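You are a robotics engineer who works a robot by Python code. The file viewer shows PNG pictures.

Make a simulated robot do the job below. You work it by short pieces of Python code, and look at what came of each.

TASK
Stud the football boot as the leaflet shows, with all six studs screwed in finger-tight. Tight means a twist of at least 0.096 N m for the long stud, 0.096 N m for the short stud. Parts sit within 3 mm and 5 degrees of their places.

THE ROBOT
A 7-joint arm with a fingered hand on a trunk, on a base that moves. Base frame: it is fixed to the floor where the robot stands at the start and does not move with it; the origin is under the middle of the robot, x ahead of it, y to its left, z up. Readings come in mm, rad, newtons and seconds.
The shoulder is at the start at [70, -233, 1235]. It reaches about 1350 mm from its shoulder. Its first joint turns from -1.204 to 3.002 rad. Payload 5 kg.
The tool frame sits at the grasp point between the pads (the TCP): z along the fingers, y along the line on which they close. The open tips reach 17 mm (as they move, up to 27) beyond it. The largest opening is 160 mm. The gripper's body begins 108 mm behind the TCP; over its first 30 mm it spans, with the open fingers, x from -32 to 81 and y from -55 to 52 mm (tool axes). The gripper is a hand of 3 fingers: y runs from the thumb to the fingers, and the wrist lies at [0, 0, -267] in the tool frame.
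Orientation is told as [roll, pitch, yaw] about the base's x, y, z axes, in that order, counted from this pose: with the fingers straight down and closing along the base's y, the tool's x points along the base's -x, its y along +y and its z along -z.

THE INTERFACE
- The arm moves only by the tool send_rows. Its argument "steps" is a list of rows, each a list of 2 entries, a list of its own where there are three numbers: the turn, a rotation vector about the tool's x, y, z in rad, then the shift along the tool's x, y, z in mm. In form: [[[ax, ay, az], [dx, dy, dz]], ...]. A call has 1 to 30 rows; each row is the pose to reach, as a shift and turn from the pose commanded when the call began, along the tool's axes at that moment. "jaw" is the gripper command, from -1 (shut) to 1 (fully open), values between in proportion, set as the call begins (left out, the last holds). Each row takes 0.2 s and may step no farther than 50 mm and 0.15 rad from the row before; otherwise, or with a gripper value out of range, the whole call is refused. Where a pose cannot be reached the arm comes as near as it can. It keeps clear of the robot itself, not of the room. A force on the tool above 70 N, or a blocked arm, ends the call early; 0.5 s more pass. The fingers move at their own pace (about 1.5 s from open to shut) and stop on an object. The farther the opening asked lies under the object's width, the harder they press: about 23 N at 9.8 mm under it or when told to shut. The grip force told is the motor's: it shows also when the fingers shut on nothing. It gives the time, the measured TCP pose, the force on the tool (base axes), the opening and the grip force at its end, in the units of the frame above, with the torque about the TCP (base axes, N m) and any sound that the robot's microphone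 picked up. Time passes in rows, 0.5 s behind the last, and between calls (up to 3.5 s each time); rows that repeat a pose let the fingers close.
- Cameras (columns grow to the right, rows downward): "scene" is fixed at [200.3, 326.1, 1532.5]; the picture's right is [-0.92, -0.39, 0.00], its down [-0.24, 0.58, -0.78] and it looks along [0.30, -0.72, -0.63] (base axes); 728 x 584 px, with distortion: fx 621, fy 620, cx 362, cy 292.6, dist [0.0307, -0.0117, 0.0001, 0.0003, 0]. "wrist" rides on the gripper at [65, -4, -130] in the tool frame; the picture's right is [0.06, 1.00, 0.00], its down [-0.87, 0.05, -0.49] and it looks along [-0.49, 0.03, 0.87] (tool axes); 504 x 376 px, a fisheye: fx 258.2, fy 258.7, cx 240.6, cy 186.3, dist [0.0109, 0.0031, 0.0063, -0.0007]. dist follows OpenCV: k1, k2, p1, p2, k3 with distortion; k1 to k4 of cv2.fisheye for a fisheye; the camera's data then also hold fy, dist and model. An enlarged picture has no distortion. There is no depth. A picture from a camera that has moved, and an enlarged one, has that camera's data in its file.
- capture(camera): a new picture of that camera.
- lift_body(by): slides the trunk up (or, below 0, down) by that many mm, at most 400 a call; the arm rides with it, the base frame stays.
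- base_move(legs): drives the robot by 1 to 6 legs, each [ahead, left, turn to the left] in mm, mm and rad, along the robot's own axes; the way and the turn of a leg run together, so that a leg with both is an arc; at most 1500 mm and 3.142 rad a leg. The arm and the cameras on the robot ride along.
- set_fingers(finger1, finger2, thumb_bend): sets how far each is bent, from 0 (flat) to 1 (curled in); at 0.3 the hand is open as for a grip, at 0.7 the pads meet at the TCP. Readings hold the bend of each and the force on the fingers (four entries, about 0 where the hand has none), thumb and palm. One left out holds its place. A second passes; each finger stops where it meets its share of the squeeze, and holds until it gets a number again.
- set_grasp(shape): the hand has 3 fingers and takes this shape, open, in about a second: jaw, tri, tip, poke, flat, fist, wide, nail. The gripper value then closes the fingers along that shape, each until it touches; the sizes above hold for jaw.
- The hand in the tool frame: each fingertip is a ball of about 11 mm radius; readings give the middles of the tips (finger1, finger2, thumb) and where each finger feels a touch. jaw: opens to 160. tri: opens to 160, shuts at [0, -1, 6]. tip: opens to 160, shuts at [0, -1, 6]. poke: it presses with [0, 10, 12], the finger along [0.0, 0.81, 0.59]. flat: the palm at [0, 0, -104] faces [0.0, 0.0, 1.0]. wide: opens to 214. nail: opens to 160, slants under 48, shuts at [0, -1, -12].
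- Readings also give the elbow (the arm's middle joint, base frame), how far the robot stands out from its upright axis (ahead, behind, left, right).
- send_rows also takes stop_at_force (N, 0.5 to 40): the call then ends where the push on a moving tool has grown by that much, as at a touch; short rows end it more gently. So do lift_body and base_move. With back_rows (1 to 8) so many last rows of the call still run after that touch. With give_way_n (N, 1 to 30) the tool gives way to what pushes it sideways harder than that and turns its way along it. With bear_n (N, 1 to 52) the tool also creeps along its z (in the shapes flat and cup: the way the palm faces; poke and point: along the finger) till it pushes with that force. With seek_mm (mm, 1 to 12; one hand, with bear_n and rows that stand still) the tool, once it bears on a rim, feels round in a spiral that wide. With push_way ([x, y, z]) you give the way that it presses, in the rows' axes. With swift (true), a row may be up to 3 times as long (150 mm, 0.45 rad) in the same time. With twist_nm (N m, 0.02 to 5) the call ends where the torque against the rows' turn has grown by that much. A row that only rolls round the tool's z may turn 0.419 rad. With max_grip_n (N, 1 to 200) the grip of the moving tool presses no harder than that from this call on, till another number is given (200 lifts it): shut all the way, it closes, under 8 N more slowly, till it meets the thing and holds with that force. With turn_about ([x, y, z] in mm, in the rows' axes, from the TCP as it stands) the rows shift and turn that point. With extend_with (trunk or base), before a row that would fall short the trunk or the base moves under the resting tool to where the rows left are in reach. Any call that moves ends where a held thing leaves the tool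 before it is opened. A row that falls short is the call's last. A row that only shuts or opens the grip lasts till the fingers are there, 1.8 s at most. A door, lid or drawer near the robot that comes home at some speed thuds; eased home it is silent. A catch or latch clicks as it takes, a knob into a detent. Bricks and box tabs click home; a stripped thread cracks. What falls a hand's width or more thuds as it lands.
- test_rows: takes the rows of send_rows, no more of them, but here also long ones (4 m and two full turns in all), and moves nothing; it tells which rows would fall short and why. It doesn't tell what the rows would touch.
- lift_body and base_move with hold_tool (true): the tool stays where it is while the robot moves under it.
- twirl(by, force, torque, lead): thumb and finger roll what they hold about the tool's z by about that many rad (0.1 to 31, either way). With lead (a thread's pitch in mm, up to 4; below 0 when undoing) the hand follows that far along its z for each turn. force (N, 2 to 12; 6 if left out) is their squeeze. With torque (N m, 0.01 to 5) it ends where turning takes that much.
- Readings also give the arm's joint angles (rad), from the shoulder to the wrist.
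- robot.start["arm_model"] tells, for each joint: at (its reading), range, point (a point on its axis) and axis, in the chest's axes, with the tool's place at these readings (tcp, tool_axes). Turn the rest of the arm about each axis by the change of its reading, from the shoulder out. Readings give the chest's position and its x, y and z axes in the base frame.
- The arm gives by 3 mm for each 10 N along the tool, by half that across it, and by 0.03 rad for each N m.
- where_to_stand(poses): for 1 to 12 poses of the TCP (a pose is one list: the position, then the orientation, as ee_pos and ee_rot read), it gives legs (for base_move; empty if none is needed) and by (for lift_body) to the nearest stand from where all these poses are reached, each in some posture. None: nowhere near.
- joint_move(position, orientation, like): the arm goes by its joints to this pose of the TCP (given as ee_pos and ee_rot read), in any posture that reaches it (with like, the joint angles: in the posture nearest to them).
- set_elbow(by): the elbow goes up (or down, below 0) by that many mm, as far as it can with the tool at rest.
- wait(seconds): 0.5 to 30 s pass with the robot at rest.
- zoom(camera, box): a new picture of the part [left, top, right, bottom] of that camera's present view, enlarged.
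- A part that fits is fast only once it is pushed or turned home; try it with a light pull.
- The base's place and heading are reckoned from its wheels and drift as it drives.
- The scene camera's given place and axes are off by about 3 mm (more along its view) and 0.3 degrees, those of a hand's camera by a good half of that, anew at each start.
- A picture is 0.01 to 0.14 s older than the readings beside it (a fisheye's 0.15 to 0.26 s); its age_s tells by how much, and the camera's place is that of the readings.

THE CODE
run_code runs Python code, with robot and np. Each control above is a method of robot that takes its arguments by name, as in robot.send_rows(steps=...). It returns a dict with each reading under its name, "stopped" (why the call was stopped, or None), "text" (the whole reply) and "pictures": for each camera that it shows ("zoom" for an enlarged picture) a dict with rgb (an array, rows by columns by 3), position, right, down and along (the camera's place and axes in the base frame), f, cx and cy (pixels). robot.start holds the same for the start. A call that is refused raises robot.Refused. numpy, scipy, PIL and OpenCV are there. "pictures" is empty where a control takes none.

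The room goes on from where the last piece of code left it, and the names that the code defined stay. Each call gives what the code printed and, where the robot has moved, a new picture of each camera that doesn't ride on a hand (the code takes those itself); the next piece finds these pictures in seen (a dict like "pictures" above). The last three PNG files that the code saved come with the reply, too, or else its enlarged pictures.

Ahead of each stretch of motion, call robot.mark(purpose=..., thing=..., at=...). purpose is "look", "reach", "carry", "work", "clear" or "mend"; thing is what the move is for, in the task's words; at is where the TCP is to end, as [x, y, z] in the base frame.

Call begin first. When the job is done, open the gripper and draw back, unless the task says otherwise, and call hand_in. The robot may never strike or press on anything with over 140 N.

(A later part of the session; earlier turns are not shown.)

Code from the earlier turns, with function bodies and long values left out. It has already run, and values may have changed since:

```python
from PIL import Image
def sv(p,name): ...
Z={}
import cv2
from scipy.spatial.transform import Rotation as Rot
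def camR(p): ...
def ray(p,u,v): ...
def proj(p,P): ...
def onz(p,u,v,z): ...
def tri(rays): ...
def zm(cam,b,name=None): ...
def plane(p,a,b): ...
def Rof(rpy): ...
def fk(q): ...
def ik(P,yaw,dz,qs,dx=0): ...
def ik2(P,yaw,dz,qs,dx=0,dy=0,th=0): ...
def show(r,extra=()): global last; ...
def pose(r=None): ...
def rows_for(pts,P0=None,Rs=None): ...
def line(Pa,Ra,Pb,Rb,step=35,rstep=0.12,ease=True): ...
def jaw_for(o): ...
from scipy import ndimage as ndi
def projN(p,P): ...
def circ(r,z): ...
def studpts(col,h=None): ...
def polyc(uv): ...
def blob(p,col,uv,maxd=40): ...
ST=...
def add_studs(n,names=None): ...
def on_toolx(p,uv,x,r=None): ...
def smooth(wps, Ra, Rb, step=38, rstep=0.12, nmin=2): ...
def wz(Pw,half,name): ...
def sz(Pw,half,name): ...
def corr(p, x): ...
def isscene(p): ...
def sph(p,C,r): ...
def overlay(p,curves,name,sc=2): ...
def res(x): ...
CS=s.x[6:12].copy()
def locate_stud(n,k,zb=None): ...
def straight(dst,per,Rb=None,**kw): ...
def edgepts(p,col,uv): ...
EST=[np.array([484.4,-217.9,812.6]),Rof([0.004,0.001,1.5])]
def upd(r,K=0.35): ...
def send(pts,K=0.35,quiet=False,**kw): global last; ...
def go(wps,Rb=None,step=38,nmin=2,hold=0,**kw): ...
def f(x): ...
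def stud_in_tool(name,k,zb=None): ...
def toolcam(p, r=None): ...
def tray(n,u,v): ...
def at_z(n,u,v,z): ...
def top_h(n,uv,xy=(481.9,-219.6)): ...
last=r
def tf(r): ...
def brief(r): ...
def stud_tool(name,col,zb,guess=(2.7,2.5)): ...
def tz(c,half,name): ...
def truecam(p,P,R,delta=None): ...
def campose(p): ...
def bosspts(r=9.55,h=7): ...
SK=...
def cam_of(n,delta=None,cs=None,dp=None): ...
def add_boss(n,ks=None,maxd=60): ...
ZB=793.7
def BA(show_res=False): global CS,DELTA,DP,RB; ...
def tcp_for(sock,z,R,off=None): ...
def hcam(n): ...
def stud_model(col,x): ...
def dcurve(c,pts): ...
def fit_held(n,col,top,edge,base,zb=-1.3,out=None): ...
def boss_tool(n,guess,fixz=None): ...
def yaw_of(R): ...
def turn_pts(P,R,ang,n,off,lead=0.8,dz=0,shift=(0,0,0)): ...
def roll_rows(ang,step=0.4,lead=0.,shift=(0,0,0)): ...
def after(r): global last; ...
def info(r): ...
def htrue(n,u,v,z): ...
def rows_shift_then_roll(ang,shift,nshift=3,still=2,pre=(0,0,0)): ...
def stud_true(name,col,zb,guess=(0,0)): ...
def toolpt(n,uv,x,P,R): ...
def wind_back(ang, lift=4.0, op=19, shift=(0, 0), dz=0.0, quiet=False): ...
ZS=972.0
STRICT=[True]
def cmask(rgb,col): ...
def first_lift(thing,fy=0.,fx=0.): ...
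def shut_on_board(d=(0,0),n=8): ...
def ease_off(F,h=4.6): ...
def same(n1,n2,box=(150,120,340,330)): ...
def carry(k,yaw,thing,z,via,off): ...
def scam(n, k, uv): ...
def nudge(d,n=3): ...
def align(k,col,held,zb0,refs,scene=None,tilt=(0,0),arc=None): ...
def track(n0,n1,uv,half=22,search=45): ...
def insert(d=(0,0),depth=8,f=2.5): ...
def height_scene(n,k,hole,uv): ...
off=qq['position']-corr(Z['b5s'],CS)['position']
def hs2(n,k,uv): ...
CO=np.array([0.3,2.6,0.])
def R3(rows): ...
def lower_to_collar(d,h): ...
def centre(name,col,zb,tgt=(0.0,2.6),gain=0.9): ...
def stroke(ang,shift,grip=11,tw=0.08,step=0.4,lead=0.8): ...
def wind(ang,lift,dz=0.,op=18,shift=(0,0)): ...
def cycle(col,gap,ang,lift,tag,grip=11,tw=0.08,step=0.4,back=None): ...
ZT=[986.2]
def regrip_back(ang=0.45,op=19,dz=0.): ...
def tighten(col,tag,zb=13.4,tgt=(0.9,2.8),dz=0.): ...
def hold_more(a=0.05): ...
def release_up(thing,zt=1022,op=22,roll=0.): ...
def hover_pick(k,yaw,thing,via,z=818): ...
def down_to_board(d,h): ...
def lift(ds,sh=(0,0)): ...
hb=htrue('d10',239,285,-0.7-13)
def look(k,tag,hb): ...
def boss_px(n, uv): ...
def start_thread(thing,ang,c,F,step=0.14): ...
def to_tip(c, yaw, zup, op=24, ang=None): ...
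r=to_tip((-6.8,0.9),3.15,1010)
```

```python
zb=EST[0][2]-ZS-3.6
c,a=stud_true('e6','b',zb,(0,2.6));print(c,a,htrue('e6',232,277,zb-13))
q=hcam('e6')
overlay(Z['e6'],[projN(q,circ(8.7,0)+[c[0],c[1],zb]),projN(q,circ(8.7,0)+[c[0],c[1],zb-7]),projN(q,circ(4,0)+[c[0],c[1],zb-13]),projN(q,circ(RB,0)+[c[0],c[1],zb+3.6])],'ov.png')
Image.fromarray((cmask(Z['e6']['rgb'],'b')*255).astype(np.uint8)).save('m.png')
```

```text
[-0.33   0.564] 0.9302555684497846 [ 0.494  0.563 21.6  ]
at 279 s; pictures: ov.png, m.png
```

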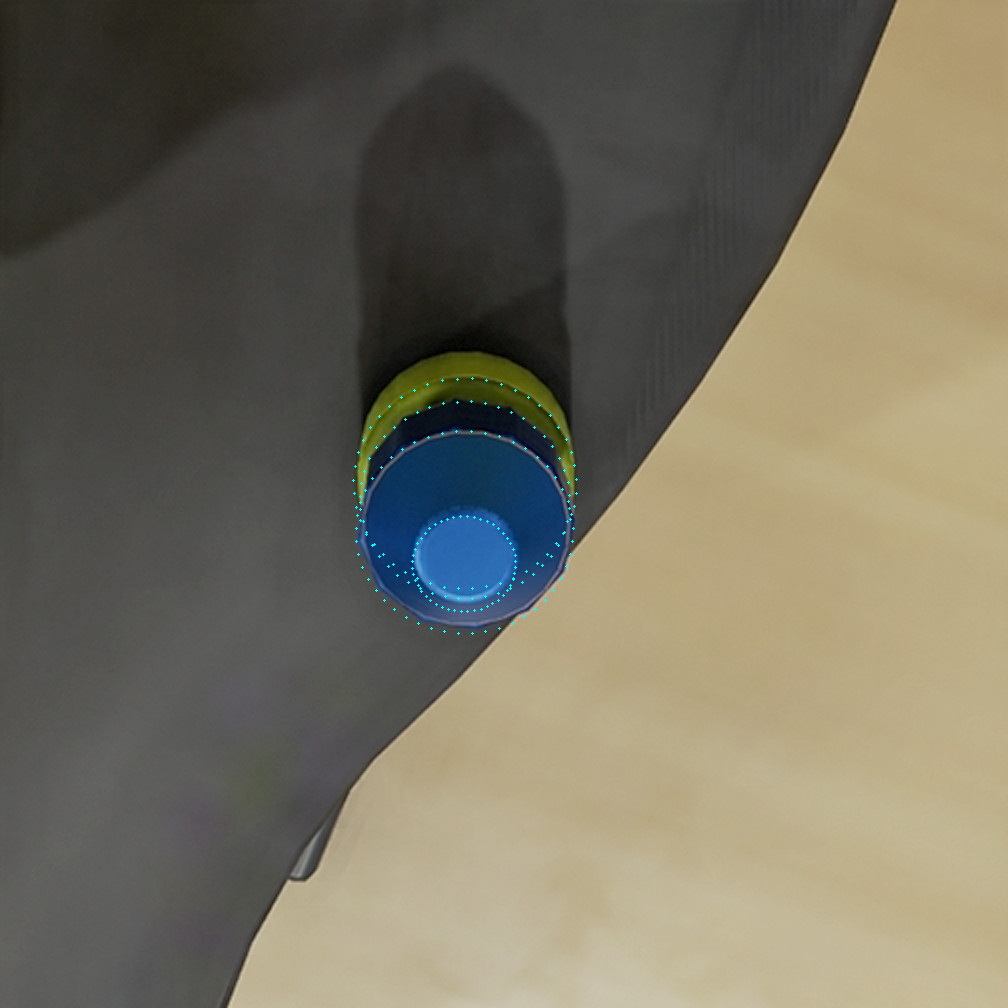

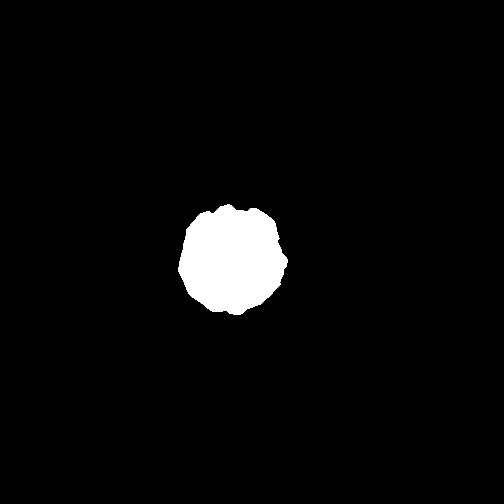

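```python
a=np.asarray(Z['e6']['rgb']).astype(float)
a=cv2.GaussianBlur(a.astype(np.float32),(0,0),0.8)
for v in range(194,222,2): print(v,a[v,233].round(),end='; ')
print()
for v in range(300,320,2): print(v,a[v,233].round(),end='; ')
print()
for u in range(174,192,2): print(u,a[262,u].round(),end='; ')
print()
for u in range(276,294,2): print(u,a[255,u].round(),end='; ')
_cm0=cmask
def cmask(rgb,col):
    if col!='b' or STRICT[0]: return _cm0(rgb,col)
    a=cv2.GaussianBlur(np.asarray(rgb).astype(np.float32),(0,0),0.9);r,g,b=a[...,0],a[...,1],a[...,2]
    core=ndi.binary_dilation(ndi.binary_opening((b>2.2*r)&(b>r+20),iterations=2),structure=np.ones((3,3)),iterations=22)
    m=(b>1.25*r)&(b>1.05*g)&(b>r+4)&core
    return ndi.binary_fill_holes(ndi.binary_opening(ndi.binary_fill_holes(ndi.binary_closing(m,iterations=3)),iterations=4))
Image.fromarray((cmask(Z['e6']['rgb'],'b')*255).astype(np.uint8)).save('m.png')
print(stud_true('e6','b',zb,(0,2.6)))
```

```text
194 [29. 35.  2.]; 196 [26. 33.  1.]; 198 [24. 29.  4.]; 200 [13. 16.  6.]; 202 [3. 6. 7.]; 204 [2. 4. 7.]; 206 [3. 4. 8.]; 208 [2. 5. 9.]; 210 [2. 4. 8.]; 212 [ 2.  4. 11.]; 214 [ 9. 11. 21.]; 216 [38. 44. 52.]; 218 [ 7. 25. 44.]; 220 [ 4. 27. 51.]; 
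300 [ 51. 113. 173.]; 302 [ 36.  65. 112.]; 304 [ 46.  63. 101.]; 306 [48. 63. 99.]; 308 [51. 65. 99.]; 310 [ 55.  67. 102.]; 312 [53. 65. 99.]; 314 [34. 40. 56.]; 316 [42. 42. 43.]; 318 [44. 43. 42.]; 
174 [45. 45. 43.]; 176 [44. 44. 43.]; 178 [40. 45. 52.]; 180 [29. 43. 73.]; 182 [26. 43. 79.]; 184 [ 6. 28. 71.]; 186 [ 4. 28. 74.]; 188 [ 2. 26. 72.]; 190 [ 3. 27. 73.]; 
276 [ 5. 31. 72.]; 278 [ 5. 30. 72.]; 280 [ 7. 30. 69.]; 282 [38. 49. 74.]; 284 [35. 37. 55.]; 286 [52. 52. 59.]; 288 [40. 40. 38.]; 290 [40. 41. 38.]; 292 [40. 41. 38.]; (array([-0.277,  0.565]), np.float64(0.9627340620311512))
at 279 s; pictures: m.png
```

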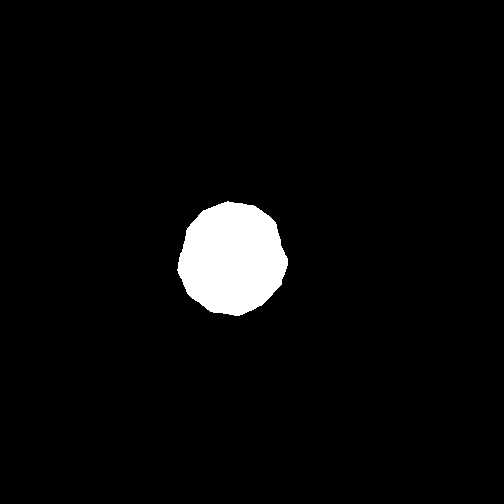

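```python
r=lower_to_collar(np.array([-0.3,-2.0]),23.2)
ZT[0]=986.5
sh=centre('e7','b',EST[0][2]-ZS-3.6);print(sh)
sz(np.array(SK['bR'])+[0,0,10],25,'e7s')
```

```text
283.4 None pos [480.8, -444.0, 987.5] Ftool [ 1.21 -0.69 -0.3 ] open 19.0 grip 0.0 [0.1, 0.0, 0.0, 0.0, 0.0, 0.1] 
  tips [[14.4, 19.5, 6.4], [-14.6, 19.4, 6.5], [0.3, -20.7, 5.3]] touch None
  rot [0.003, 0.004, -3.135] tq [0.02, -0.03, 0.01] q [-0.185, 2.358, 0.051, 1.913, -1.082, 0.639, -2.538] []
  stud in tool [0.17 1.65] 0.92
[ 0.15  -0.859  0.   ]
at 283 s; pictures: scene, e7.png, e7s.png
```

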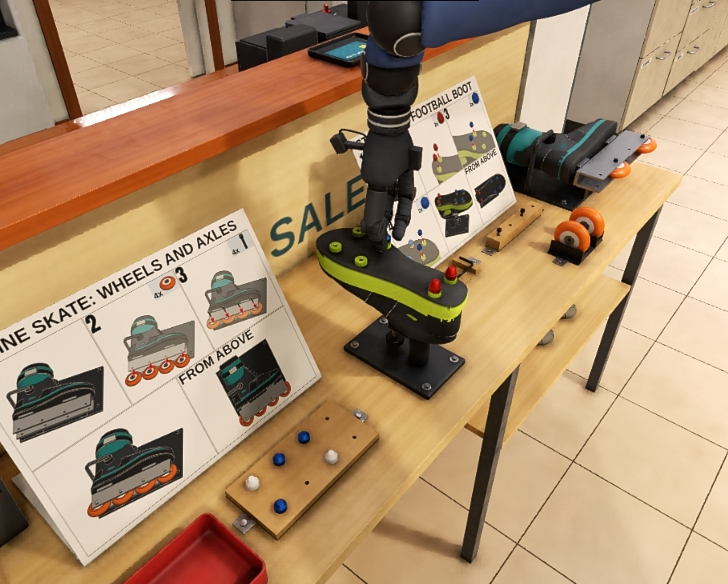

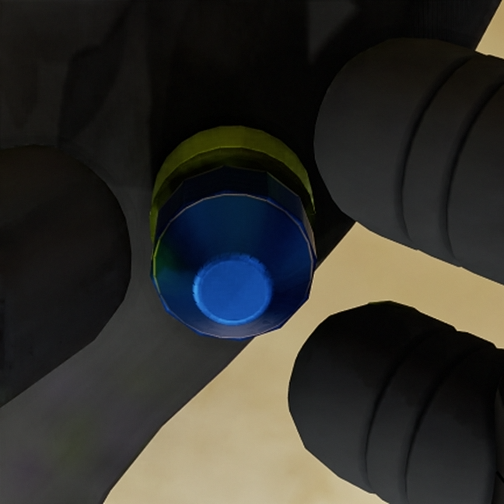

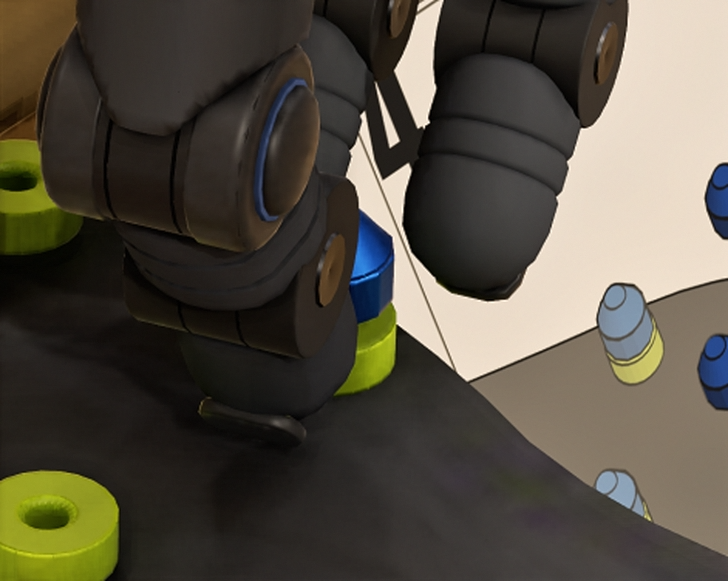

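```python
robot.mark(purpose='work',thing='screw in the short blue stud, right ball socket',at=[481.,-445.,986.])
sh[2]=0.6
r=stroke(5.2,sh)
sz(np.array(SK['bR'])+[0,0,10],25,'e8s');tz([4,2,0],45,'e8')
```

```text
287.2 None pos [478.4, -444.8, 985.3] Ftool [-5.28 -5.23 -1.81] open 6.6 grip 11.2 [4.1, 7.9, 0.1, 0.1, 10.7, 0.0] 
  tips [[14.4, 11.3, 5.1], [-15.0, 12.2, 5.3], [-0.2, -15.3, 4.8]] touch [[7.5, 7.8, 5.4], [-8.2, 6.4, 5.3], [0.7, -5.4, 5.5]]
  rot [0.002, 0.0, -2.06] tq [0.0, 0.03, -0.01] q [-0.225, 2.215, 0.225, 1.897, -1.297, 0.562, 2.616] []
at 287 s; pictures: scene, e8s.png, e8.png
```

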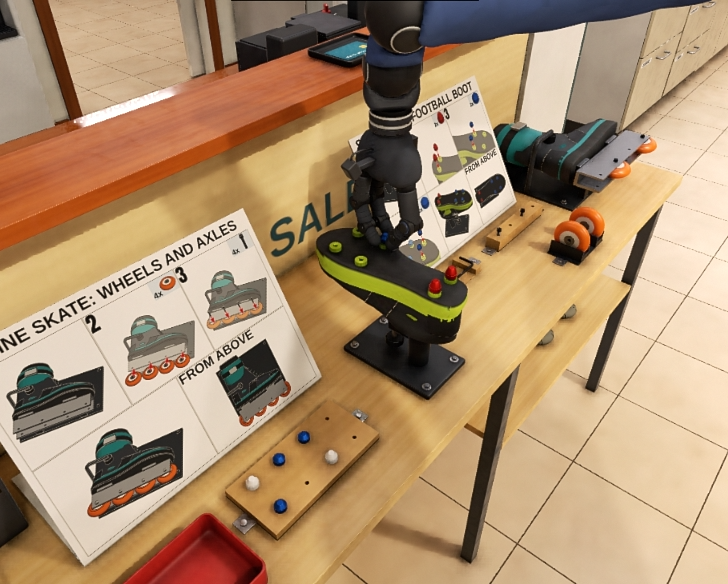

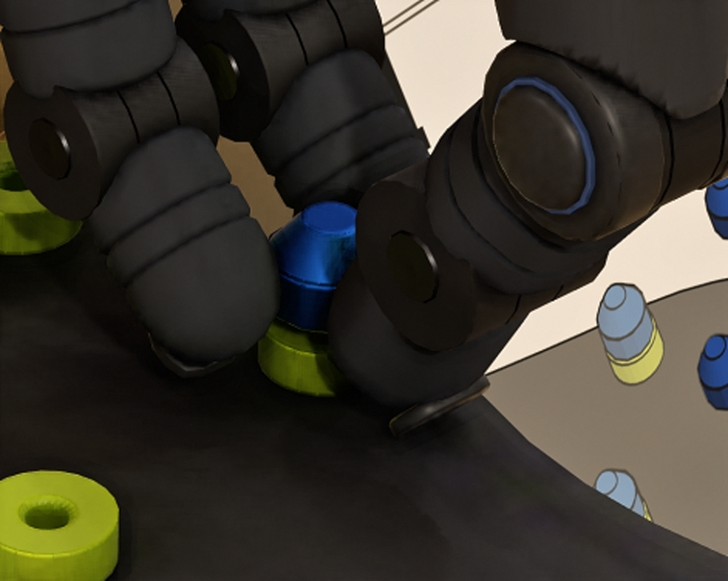

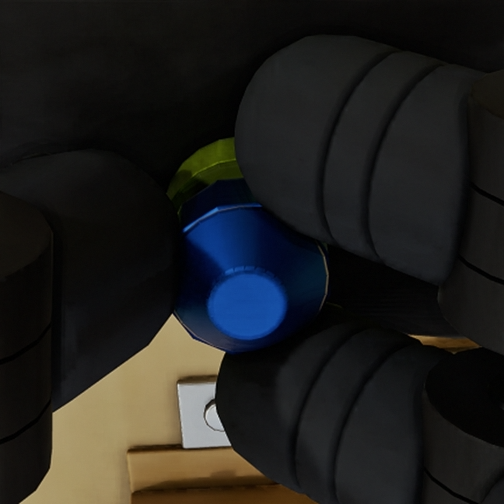

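```python
r=cycle('b',2.9,5.2,3,'e9')
assert not r['stopped']
r=cycle('b',2.2,5.2,3,'e10')
sz(np.array(SK['bR'])+[0,0,10],25,'e10s')
```

```text
292.4 back None [480.9, -442.4, 986.2] [-0.002, 0.006, -3.134] [0.0, 0.0, 0.1, 0.0, 0.0, 0.1] [-0.183, 2.519, -0.122, 1.937, -0.806, 0.707, -2.449]
  stud in tool [-0.39  3.5 ] 0.93
297.0 None pos [478.0, -444.1, 986.1] Ftool [-2.71 -3.66  0.1 ] open 4.2 grip 11.3 [7.0, 6.7, 0.0, 0.0, 11.2, 0.0] 
  tips [[15.5, 12.1, 5.8], [-15.2, 9.4, 6.5], [-0.1, -15.0, 5.6]] touch [[8.4, 7.6, 6.4], [-7.5, 7.9, 6.0], [0.6, -4.9, 4.8]]
  rot [0.0, 0.001, -2.054] tq [-0.01, -0.02, 0.01] q [-0.22, 2.22, 0.215, 1.899, -1.288, 0.567, 2.613] []
302.1 back None [480.4, -441.8, 987.0] [0.002, 0.005, -3.132] [0.0, 0.0, 0.1, 0.0, 0.0, 0.0] [-0.182, 2.519, -0.122, 1.939, -0.808, 0.705, -2.452]
  stud in tool [0.07 2.91] 0.94
306.5 None pos [477.5, -444.3, 985.3] Ftool [-5.1  -3.64 -0.66] open 5.1 grip 11.1 [6.3, 7.0, 0.0, 0.0, 10.2, 0.0] 
  tips [[15.4, 11.0, 4.7], [-15.0, 10.0, 6.3], [0.0, -14.3, 4.8]] touch [[8.8, 7.4, 4.5], [-8.7, 7.1, 6.2], [-0.6, -5.1, 4.9]]
  rot [0.0, -0.007, -2.057] tq [-0.06, 0.02, -0.03] q [-0.227, 2.22, 0.22, 1.897, -1.295, 0.565, 2.615] []
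at 306 s; pictures: scene, e9.png, e10.png, e10s.png
```

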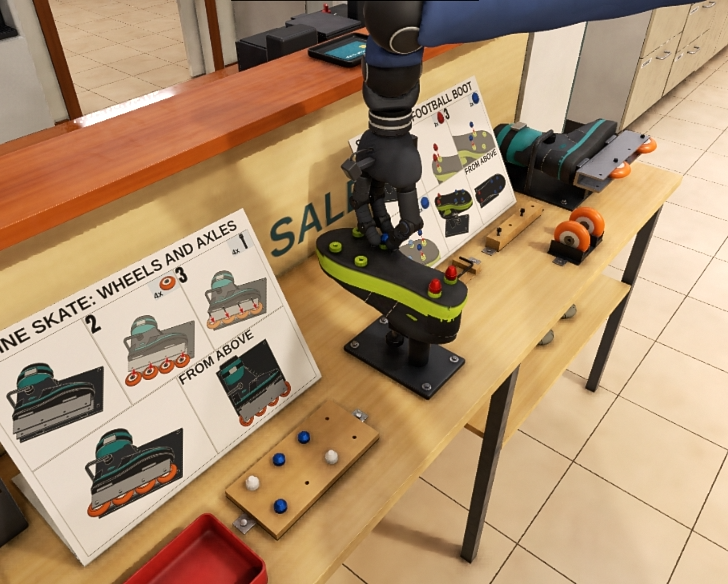

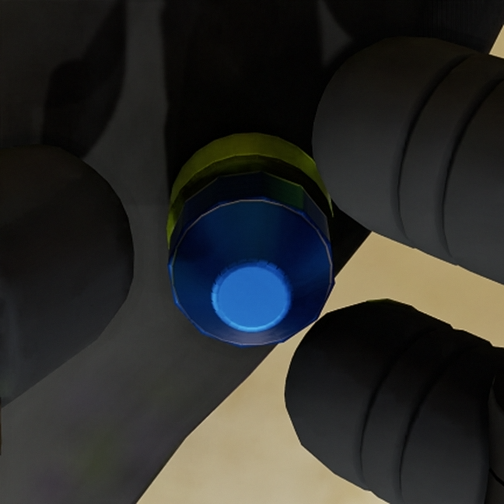

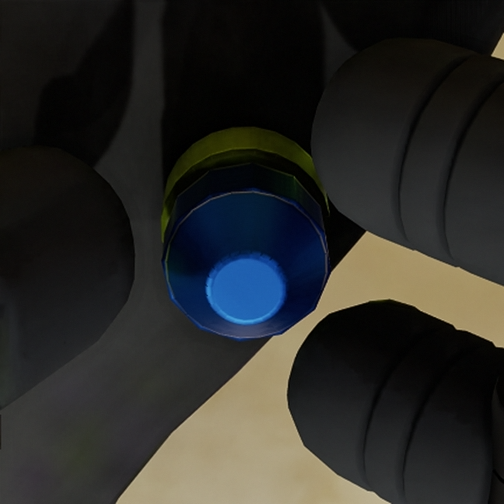

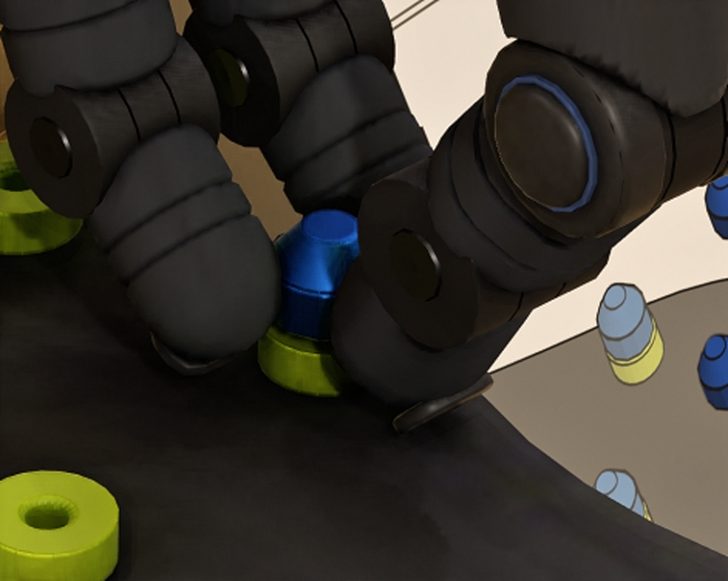

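```python
r=cycle('b',1.5,5.2,3,'e11')
sz(np.array(SK['bR'])+[0,0,10],25,'e11s')
```

```text
312.2 back None [480.8, -442.0, 986.0] [0.0, 0.003, -3.128] [0.1, 0.1, 0.0, 0.1, 0.0, 0.1] [-0.185, 2.52, -0.124, 1.936, -0.805, 0.707, -2.457]
  stud in tool [-0.77  2.73] 0.96
316.6 None pos [477.0, -443.6, 984.8] Ftool [-0.27 -2.45 -0.5 ] open 5.3 grip 8.2 [7.7, 5.4, 0.1, 0.0, 9.7, 0.0] 
  tips [[14.4, 10.7, 6.3], [-16.1, 10.4, 4.2], [0.4, -14.1, 4.2]] touch [[7.7, 6.7, 6.1], [-7.6, 6.3, 4.1], [0.2, -5.7, 3.8]]
  rot [0.002, -0.003, -2.052] tq [-0.02, 0.01, 0.01] q [-0.22, 2.22, 0.216, 1.901, -1.29, 0.565, 2.613] []
at 317 s; pictures: scene, e11.png, e11s.png
```

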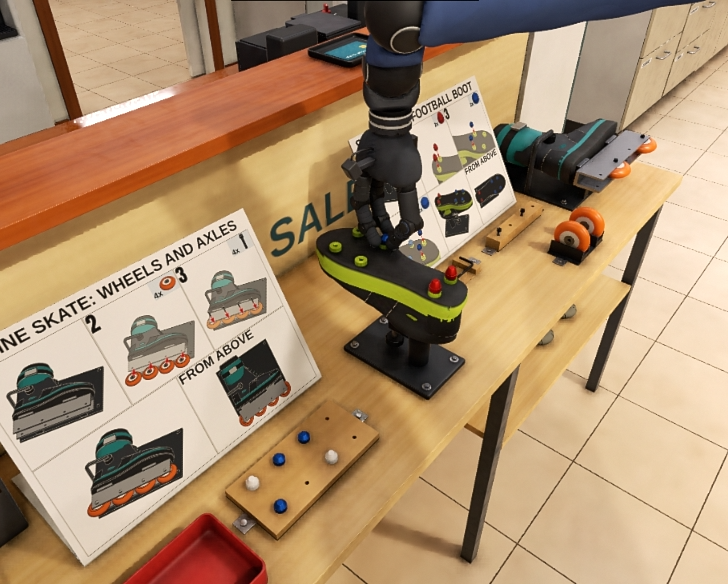

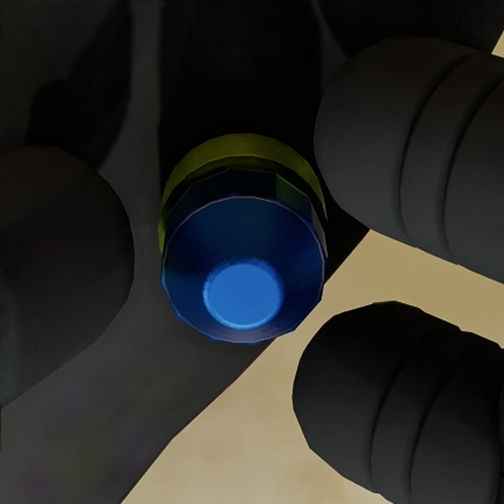

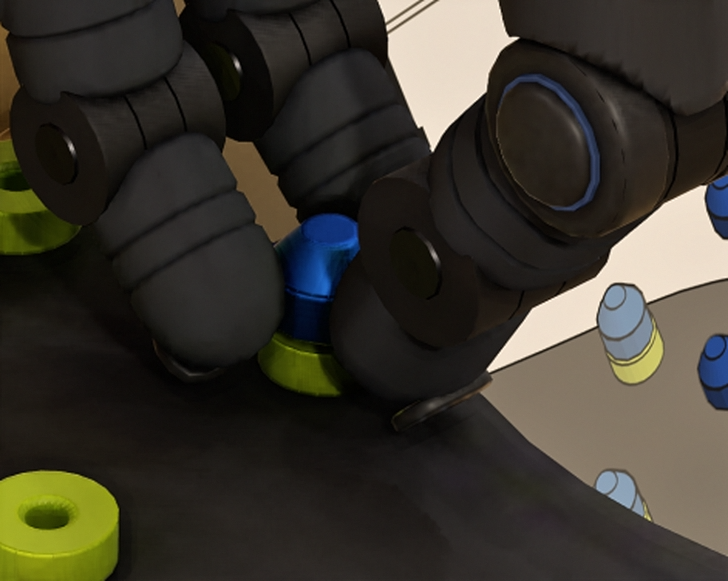

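```python
ZT[0]=986.0
r=cycle('b',0.8,5.2,3,'e12',grip=14,tw=0.09,step=0.24)
sz(np.array(SK['bR'])+[0,0,10],25,'e12s');tz([4,2,0],45,'e12b')
```

```text
321.5 back None [480.0, -442.5, 985.7] [0.002, 0.003, -3.131] [0.0, 0.0, 0.0, 0.0, 0.0, 0.1] [-0.183, 2.52, -0.126, 1.939, -0.806, 0.705, -2.456]
  stud in tool [0.62 2.35] 0.95
327.8 stopped in row 25: the torque grew by the amount asked; the commanded pose is now the measured one pos [478.5, -443.3, 982.9] Ftool [ 0.8  -3.18 -0.8 ] open 5.0 grip 13.8 [8.2, 8.6, 0.0, 0.0, 10.5, 0.1] 
  tips [[15.1, 1.4, 1.6], [-15.1, 11.7, 6.4], [0.8, -13.8, 4.0]] touch [[7.5, 2.8, 4.1], [-9.0, 7.5, 5.9], [1.4, -5.3, 3.8]]
  rot [0.001, -0.001, -1.87] tq [-0.02, -0.01, 0.06] q [-0.204, 2.26, 0.157, 1.908, -1.222, 0.586, 2.445] []
at 328 s; pictures: scene, e12.png, e12s.png, e12b.png
```

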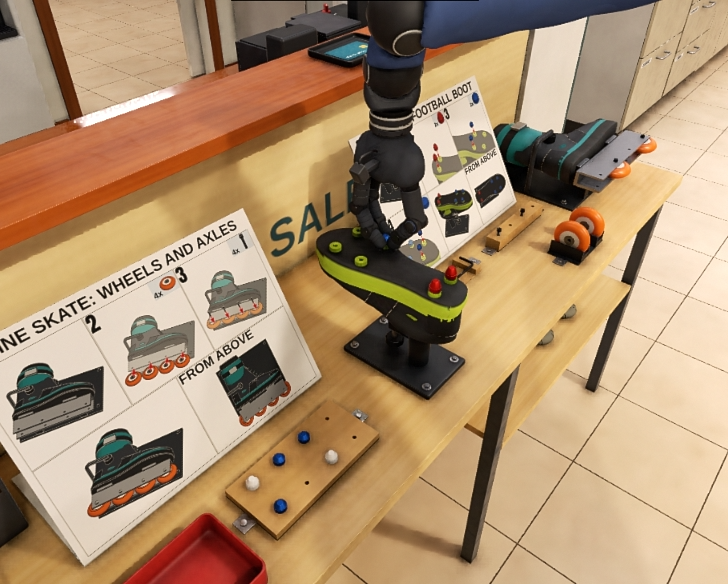

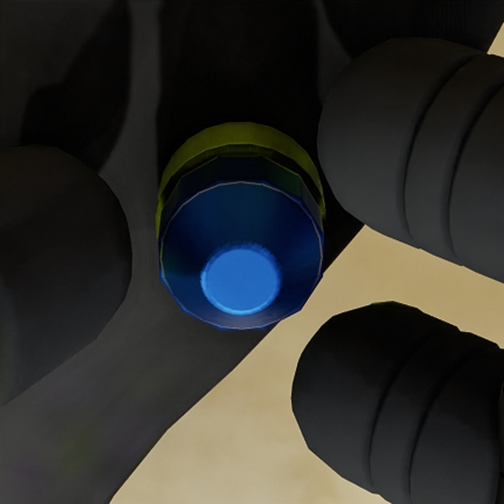

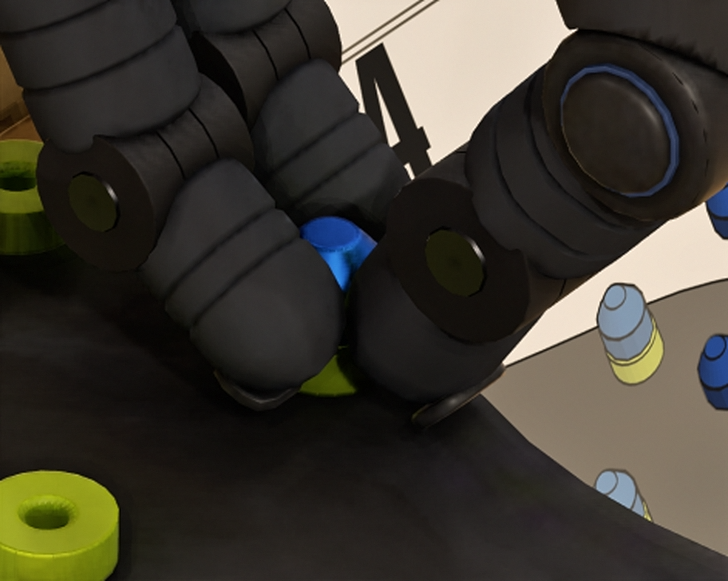

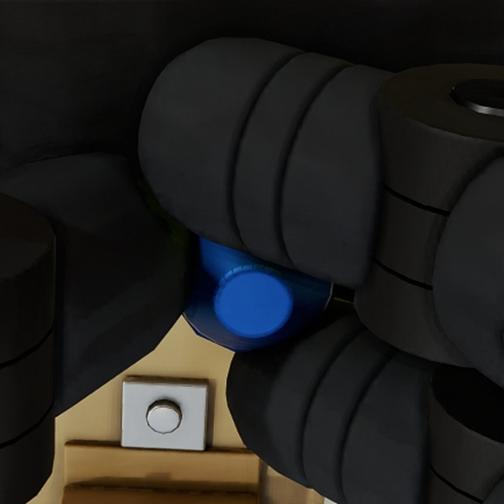

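```python
r=regrip_back(0.45,dz=-1.3)
tz([4,2,0],45,'e13');print(stud_true('e13','b',EST[0][2]-ZS,(0.5,2.6)))
sz(np.array(SK['bR'])+[0,0,10],25,'e13s')
```

```text
330.0 [477.9, -446.4, 984.5] [0.0, -0.002, -1.417] [0.1, 0.0, 0.0, 0.0, 0.0, 0.0]
(array([-0.487,  3.304]), np.float64(0.9392398115362657))
at 330 s; pictures: scene, e13.png, e13s.png
```

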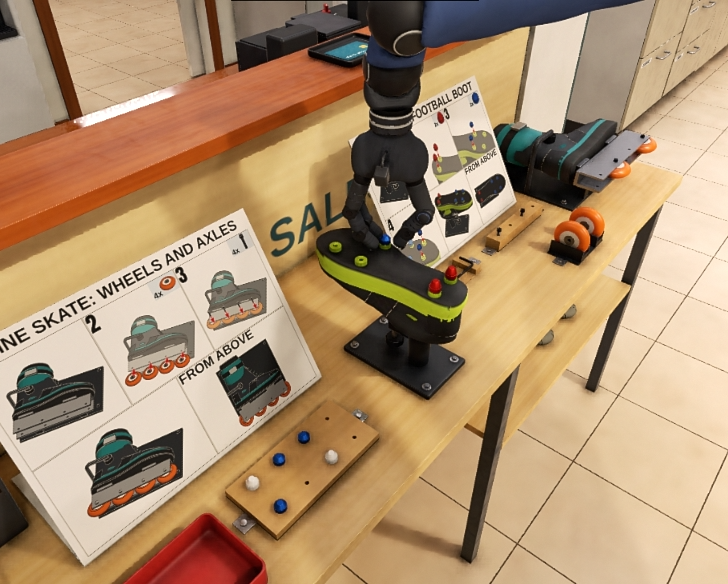

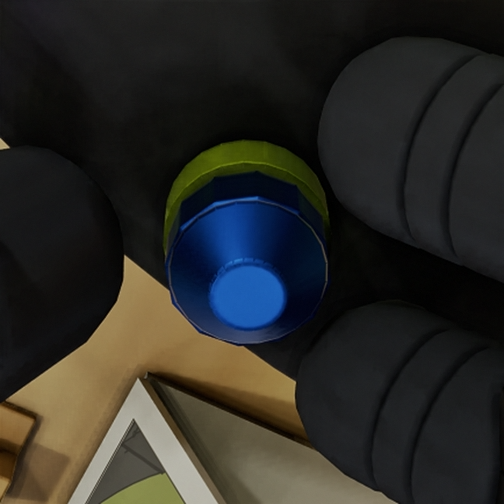

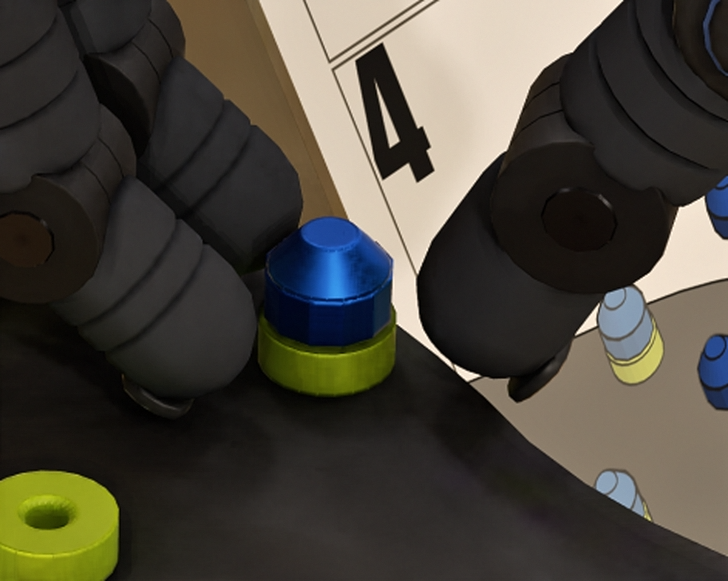

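```python
r=tighten('b','e14',zb=12.8,dz=-0.3)
sz(np.array(SK['bR'])+[0,0,10],25,'e14s');tz([4,2,0],45,'e14b')
```

```text
stud in tool [-0.63  3.31] 0.94
334.9 stopped in row 18: the torque grew by the amount asked; the commanded pose is now the measured one pos [476.3, -445.2, 984.3] Ftool [ 2.09 -1.83 -0.4 ] open 2.2 grip 16.0 [15.8, 9.6, 0.0, 0.0, 15.4, 0.1] 
  tips [[15.1, 10.1, 6.1], [-15.0, 10.3, 4.5], [0.2, -14.3, 5.1]] touch [[9.4, 6.5, 5.9], [-7.8, 5.7, 5.2], [0.5, -4.7, 4.4]]
  rot [-0.001, 0.0, -1.763] tq [0.0, 0.0, 0.09] q [-0.202, 2.264, 0.15, 1.904, -1.22, 0.593, 2.334] []
at 335 s; pictures: scene, e14.png, e14s.png, e14b.png
```

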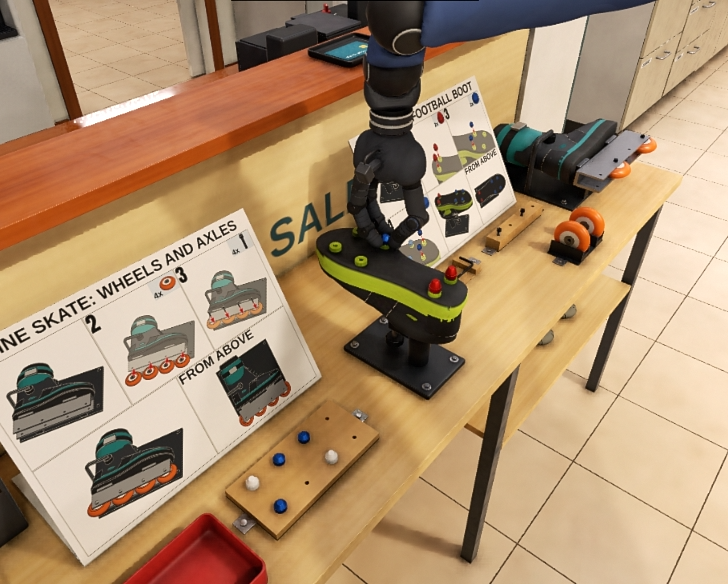

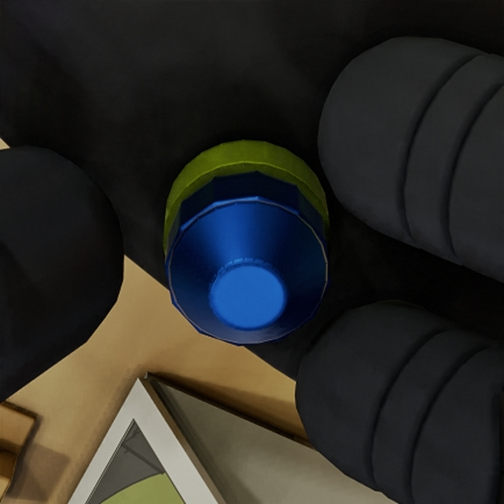

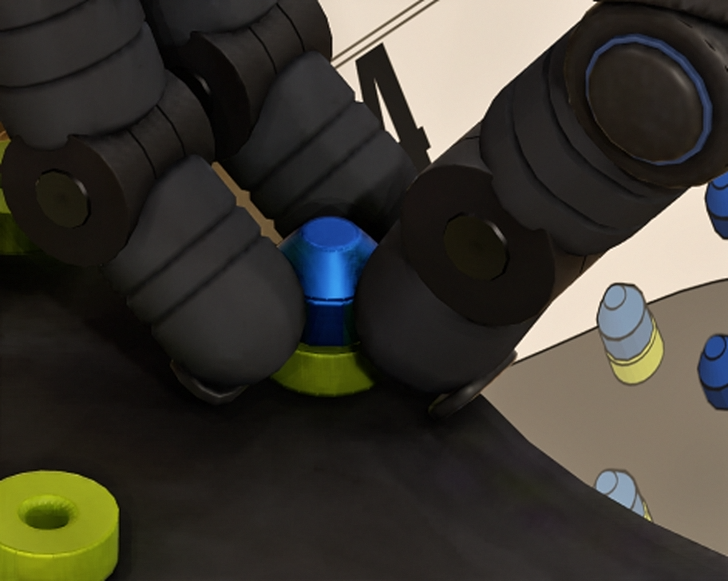

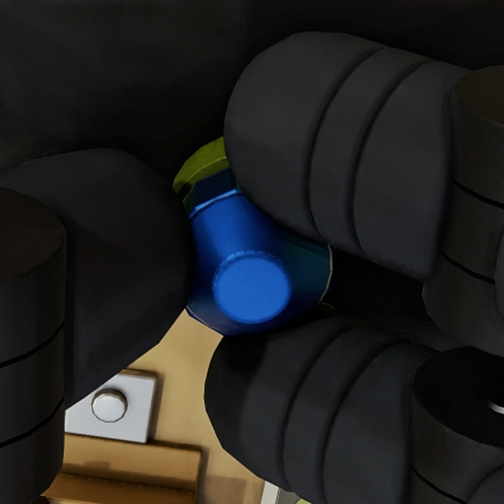

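```python
r=hold_more(0.07);print([l for l in r['text'].split('\n')])
```

```text
335.8 None pos [476.4, -444.9, 984.2] Ftool [ 2.22 -2.49  0.17] open 2.2 grip 16.3 [18.6, 10.2, 0.0, 0.0, 16.7, 0.0] 
  tips [[15.1, 10.1, 6.1], [-15.0, 10.3, 4.5], [0.2, -14.3, 5.1]] touch [[9.2, 7.1, 8.2], [-7.5, 6.2, 4.4], [1.4, -5.2, 3.9]]
  rot [-0.005, 0.002, -1.828] tq [-0.01, 0.0, 0.2] q [-0.206, 2.26, 0.157, 1.901, -1.227, 0.593, 2.398] []
['t: 335.8', 'ee_pos: [476.4, -444.9, 984.2]', 'ee_rot: [-0.005, 0.002, -1.828]', 'wrist_force: [-2.1, 3.0, -0.5]', 'mean force: [-1.84, 2.78, -0.15]', 'ft_torque: [-0.01, 0.0, 0.2]', 'opening: 2.2', 'finger_force: 16.3', 'shape: tip', 'bend: [0.7, 0.7, 0.69]', 'finger forces: [18.6, 10.2, 0.0, 0.0, 16.7, 0.0]', 'fingertips: [[15.1, 10.1, 6.1], [-15.0, 10.3, 4.5], [0.2, -14.3, 5.1]]', 'touch: [[9.2, 7.1, 8.2], [-7.5, 6.2, 4.4], [1.4, -5.2, 3.9]]', 'joint angles: [-0.206, 2.26, 0.157, 1.901, -1.227, 0.593, 2.398]', 'elbow: [51.3, -516.2, 1434.1]', "joints allow a turn about the tool's z of: [0.524, -5.411]", 'trunk travel left (down, up): [-477.0, 463.0]', 'robot x, y, heading: [-131.8, 149.9, -0.001]', 'stands out: [676.0, 280.0, 280.0, 769.0]', 'chest position: [-128.3, 141.2, 1086.8]', 'chest axes: [[1.0, 0.0019, -0.0026], [-0.0019, 1.0, 0.0052], [0.0026, -0.0052, 1.0]]']
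at 336 s; pictures: scene
```

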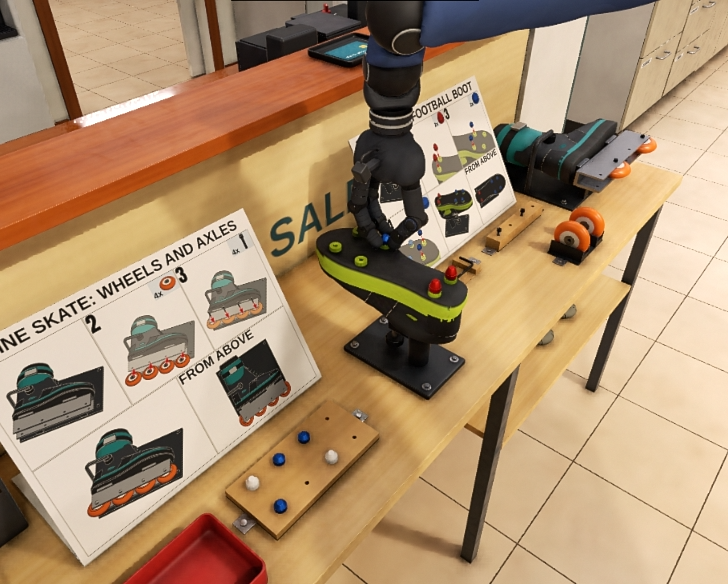

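```python
p=robot.capture(camera='scene')['pictures']['scene'];Z['sc']=p
q=corr(p,CS);q['position']=q['position']+off
def sp(u,v,z):
    o,d=ray(q,u,v);return o+d*(z-o[2])/d[2]
for k in('b1','b2','b4'): print(k,projN(q,[np.r_[ST[k],ZB+7]]))
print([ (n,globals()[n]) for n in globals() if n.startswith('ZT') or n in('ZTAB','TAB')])
for z in (770,778,785):
    a,b=sp(320,379,z),sp(84,565,z);print(z,a.round(0),b.round(0))
print(sp(243,209,1056).round(0))
nrm=np.array([0.955,-0.296])
print('b1',np.array(ST['b1'])@nrm,'b4',np.array(ST['b4'])@nrm,'bottom',sp(320,379,778)[:2]@nrm,'top',sp(243,209,1056)[:2]@nrm,'tL',np.array(SK['tL'][:2])@nrm)
al=np.array([0.296,0.955]);print('along: edge',sp(320,379,778)[:2]@al,sp(243,209,1056)[:2]@al,'b1',np.array(ST['b1'])@al,'bL',np.array(SK['bL'][:2])@al,'tL',np.array(SK['tL'][:2])@al)
zm('scene',[200,390,400,550],'brd')
```

```text
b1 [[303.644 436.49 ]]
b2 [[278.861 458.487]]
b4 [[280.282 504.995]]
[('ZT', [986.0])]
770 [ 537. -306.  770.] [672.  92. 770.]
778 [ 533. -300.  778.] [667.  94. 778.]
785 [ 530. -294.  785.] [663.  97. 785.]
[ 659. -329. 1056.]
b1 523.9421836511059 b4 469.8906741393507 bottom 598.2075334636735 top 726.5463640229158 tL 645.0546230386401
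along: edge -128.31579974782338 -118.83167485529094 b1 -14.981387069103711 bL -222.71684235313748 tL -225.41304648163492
at 336 s; pictures: brd.png
```

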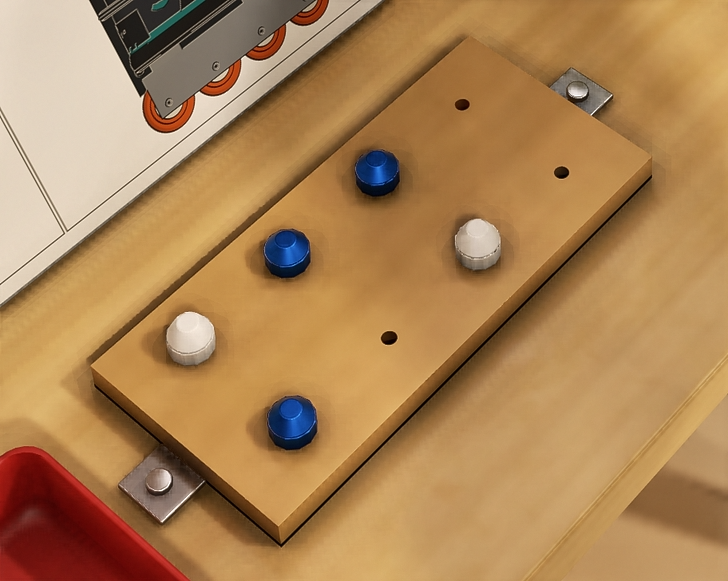

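```python
def path_yaw(wps,y0,y1,step=30,rstep=0.22,done=0.85):
    n0=int(np.ceil(1.25*abs(y1-y0)/rstep/done))
    pts=smooth(wps,np.eye(3),np.eye(3),step=step,nmin=max(2,n0));n=len(pts)
    t=np.minimum(1,np.arange(1,n+1)/n/done);a=0.2
    u=np.where(t<a,t*t/(2*a*(1-a)),np.where(t>1-a,1-(1-t)**2/(2*a*(1-a)),(t-a/2)/(1-a)))
    return [(P,Rof([0,0,y0+(y1-y0)*x])) for (P,_),x in zip(pts,u)]
POFF=np.array([-7.8,0.,0.])
def hover_pick(k,yaw,thing,via,z=818,y0=None):
    Rb=Rof([0,0,yaw]);tg=tcp_for(ST[k],z,Rb,POFF)
    robot.mark(purpose='reach',thing=thing,at=[float(tg[0]),float(tg[1]),792.])
    y0=yaw_of(EST[1]) if y0 is None else y0
    pts=path_yaw([EST[0]]+via+[tg+[0,0,70],tg],y0,yaw)
    print(len(pts),'rows');pts=pts+[pts[-1]]
    t=robot.test_rows(steps=rows_for(pts,*EST))['text']
    if not t.startswith('every row'): raise RuntimeError(t)
    r=send(pts,jaw=jaw_for(18),quiet=True,swift=True);info(r);return r
r=release_up('short blue stud, right ball socket',1020,roll=-0.3);info(r)
r=robot.set_grasp(shape='nail');after(r)
sz(np.array(SK['bR'])+[0,0,10],25,'e15s')
r=hover_pick('b1',2.0,'second short blue stud',[[465,-280,1018]])
STRICT[0]=True
tz([-5,0,15],60,'f0');print(stud_true('f0','b',EST[0][2]-ZB,(-7.8,0)))
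```

```text
337.6 None pos [477.8, -445.5, 1019.5] Ftool [-0.   0.1  0. ] open 23.5 grip 0.1 [0.0, 0.0, 0.1, 0.1, 0.1, 0.0] 
  tips [[15.2, 21.7, 6.6], [-14.4, 22.0, 6.1], [0.3, -23.6, 5.2]] touch None
  rot [0.0, -0.001, -1.537] tq [0.03, 0.0, -0.04] q [-0.173, 2.311, 0.138, 1.876, -1.225, 0.651, 2.084] []
24 rows
Traceback (most recent call last):
  File "code130", line 20, in <module>
    r=hover_pick('b1',2.0,'second short blue stud',[[465,-280,1018]])
  File "code130", line 15, in hover_pick
    if not t.startswith('every row'): raise RuntimeError(t)
                                      ^^^^^^^^^^^^^^^^^^^^^
RuntimeError: would fall short: row 17, 18, 19, 20, 21, 22, 23, 24, 25 (row 17: joint 5, 7 at its end (1 is at the shoulder); short by 9.0 mm and 2.653 rad; another posture of the arm reaches the last pose; with extend_with the robot looks for a place from which the rows are in reach)
fingertips at the last pose, as now bent (base frame): [[422.0, -227.0, 814.0], [410.0, -200.0, 814.0], [581.0, -138.0, 815.0]]
at 339 s; pictures: scene, e15s.png
```

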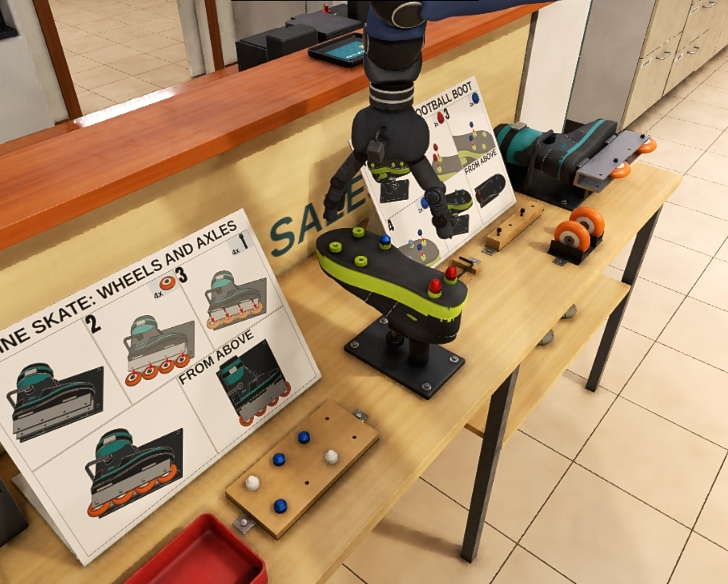

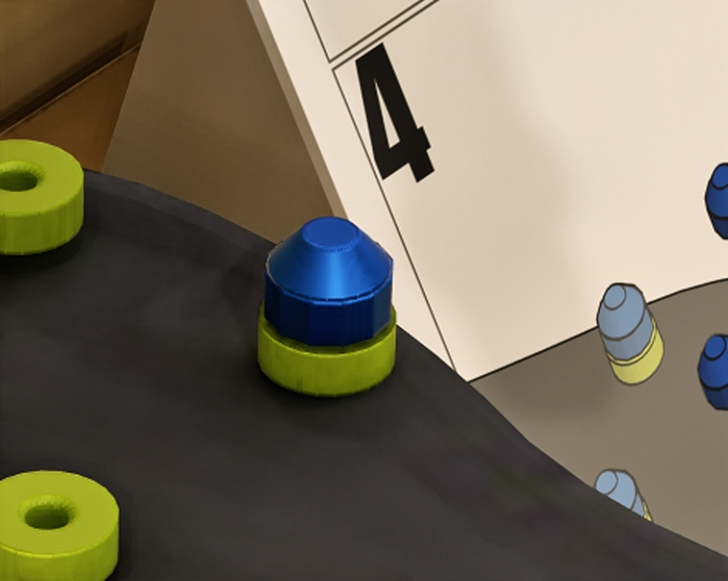

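```python
def rows_for(pts,P0=None,Rs=None):
    if P0 is None: P0,Rs=pose()
    out=[];prev=np.zeros(3)
    for P,R in pts:
        rv=Rot.from_matrix(Rs.T@R).as_rotvec();n=np.linalg.norm(rv)
        if n>1e-6:
            alt=rv-2*np.pi*rv/n
            if np.linalg.norm(alt-prev)<np.linalg.norm(rv-prev): rv=alt
        prev=rv;out.append([[float(x) for x in rv],[float(x) for x in Rs.T@(np.array(P)-P0)]])
    return out
r=hover_pick('b1',2.0,'second short blue stud',[[465,-280,1018]])
STRICT[0]=True
tz([-5,0,15],60,'f0');print(stud_true('f0','b',EST[0][2]-ZB,(-7.8,0)))
```

```text
24 rows
344.0 None pos [498.2, -176.2, 818.4] Ftool [-0.16  0.59 -0.3 ] open 17.8 grip 0.0 [0.1, 0.0, 0.0, 0.0, 0.1, 0.0] 
  tips [[15.5, 19.6, -12.0], [-14.6, 19.6, -10.9], [0.0, -21.0, -13.4]] touch None
  rot [0.004, 0.001, 2.0] tq [-0.08, -0.01, 0.0] q [-0.721, 2.377, 0.614, 2.166, -1.018, 0.319, -0.796] []
(array([-6.015, -0.467]), np.float64(0.8788755843352019))
at 344 s; pictures: scene, f0.png
```

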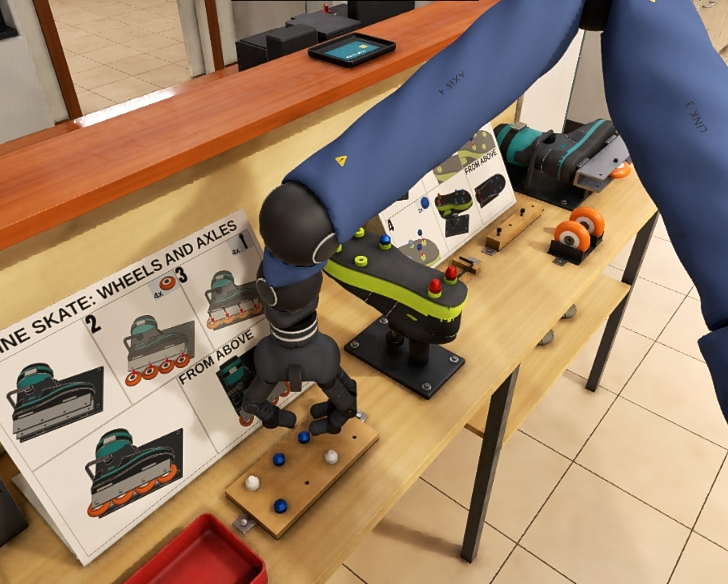

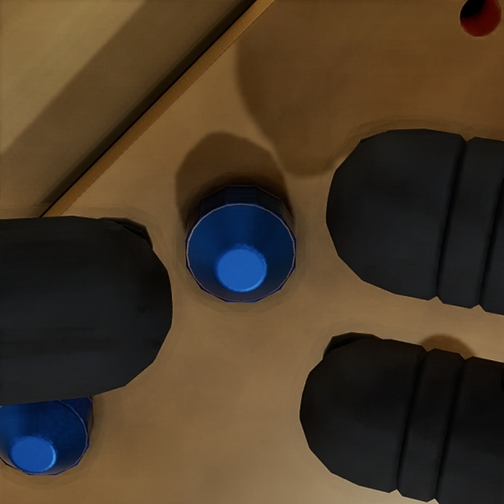

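```python
zb=EST[0][2]-ZB;print(EST[0],zb)
def ovl(n,c,zb,name='ov.png'):
    q=hcam(n);overlay(Z[n],[projN(q,circ(8.7,0)+[c[0],c[1],zb]),projN(q,circ(8.5,0)+[c[0],c[1],zb-7]),projN(q,circ(4,0)+[c[0],c[1],zb-13])],name)
ms=[]
for s in (True,False):
    STRICT[0]=s;c,a=stud_true('f0','b',zb,(-7.8,0));print(s,c,a);ms.append(cmask(Z['f0']['rgb'],'b'))
Image.fromarray((np.hstack(ms)*255).astype(np.uint8)).save('m.png')
ovl('f0',c,zb);print(htrue('f0',241.5,269.5,zb-13))
```

```text
[ 498.95  -176.426  818.14 ] 24.43999999999994
True [-6.015 -0.467] 0.8788755843352019
False [-5.921 -0.498] 0.8680073034506304
[-5.149 -0.27  11.44 ]
at 344 s; pictures: m.png, ov.png
```

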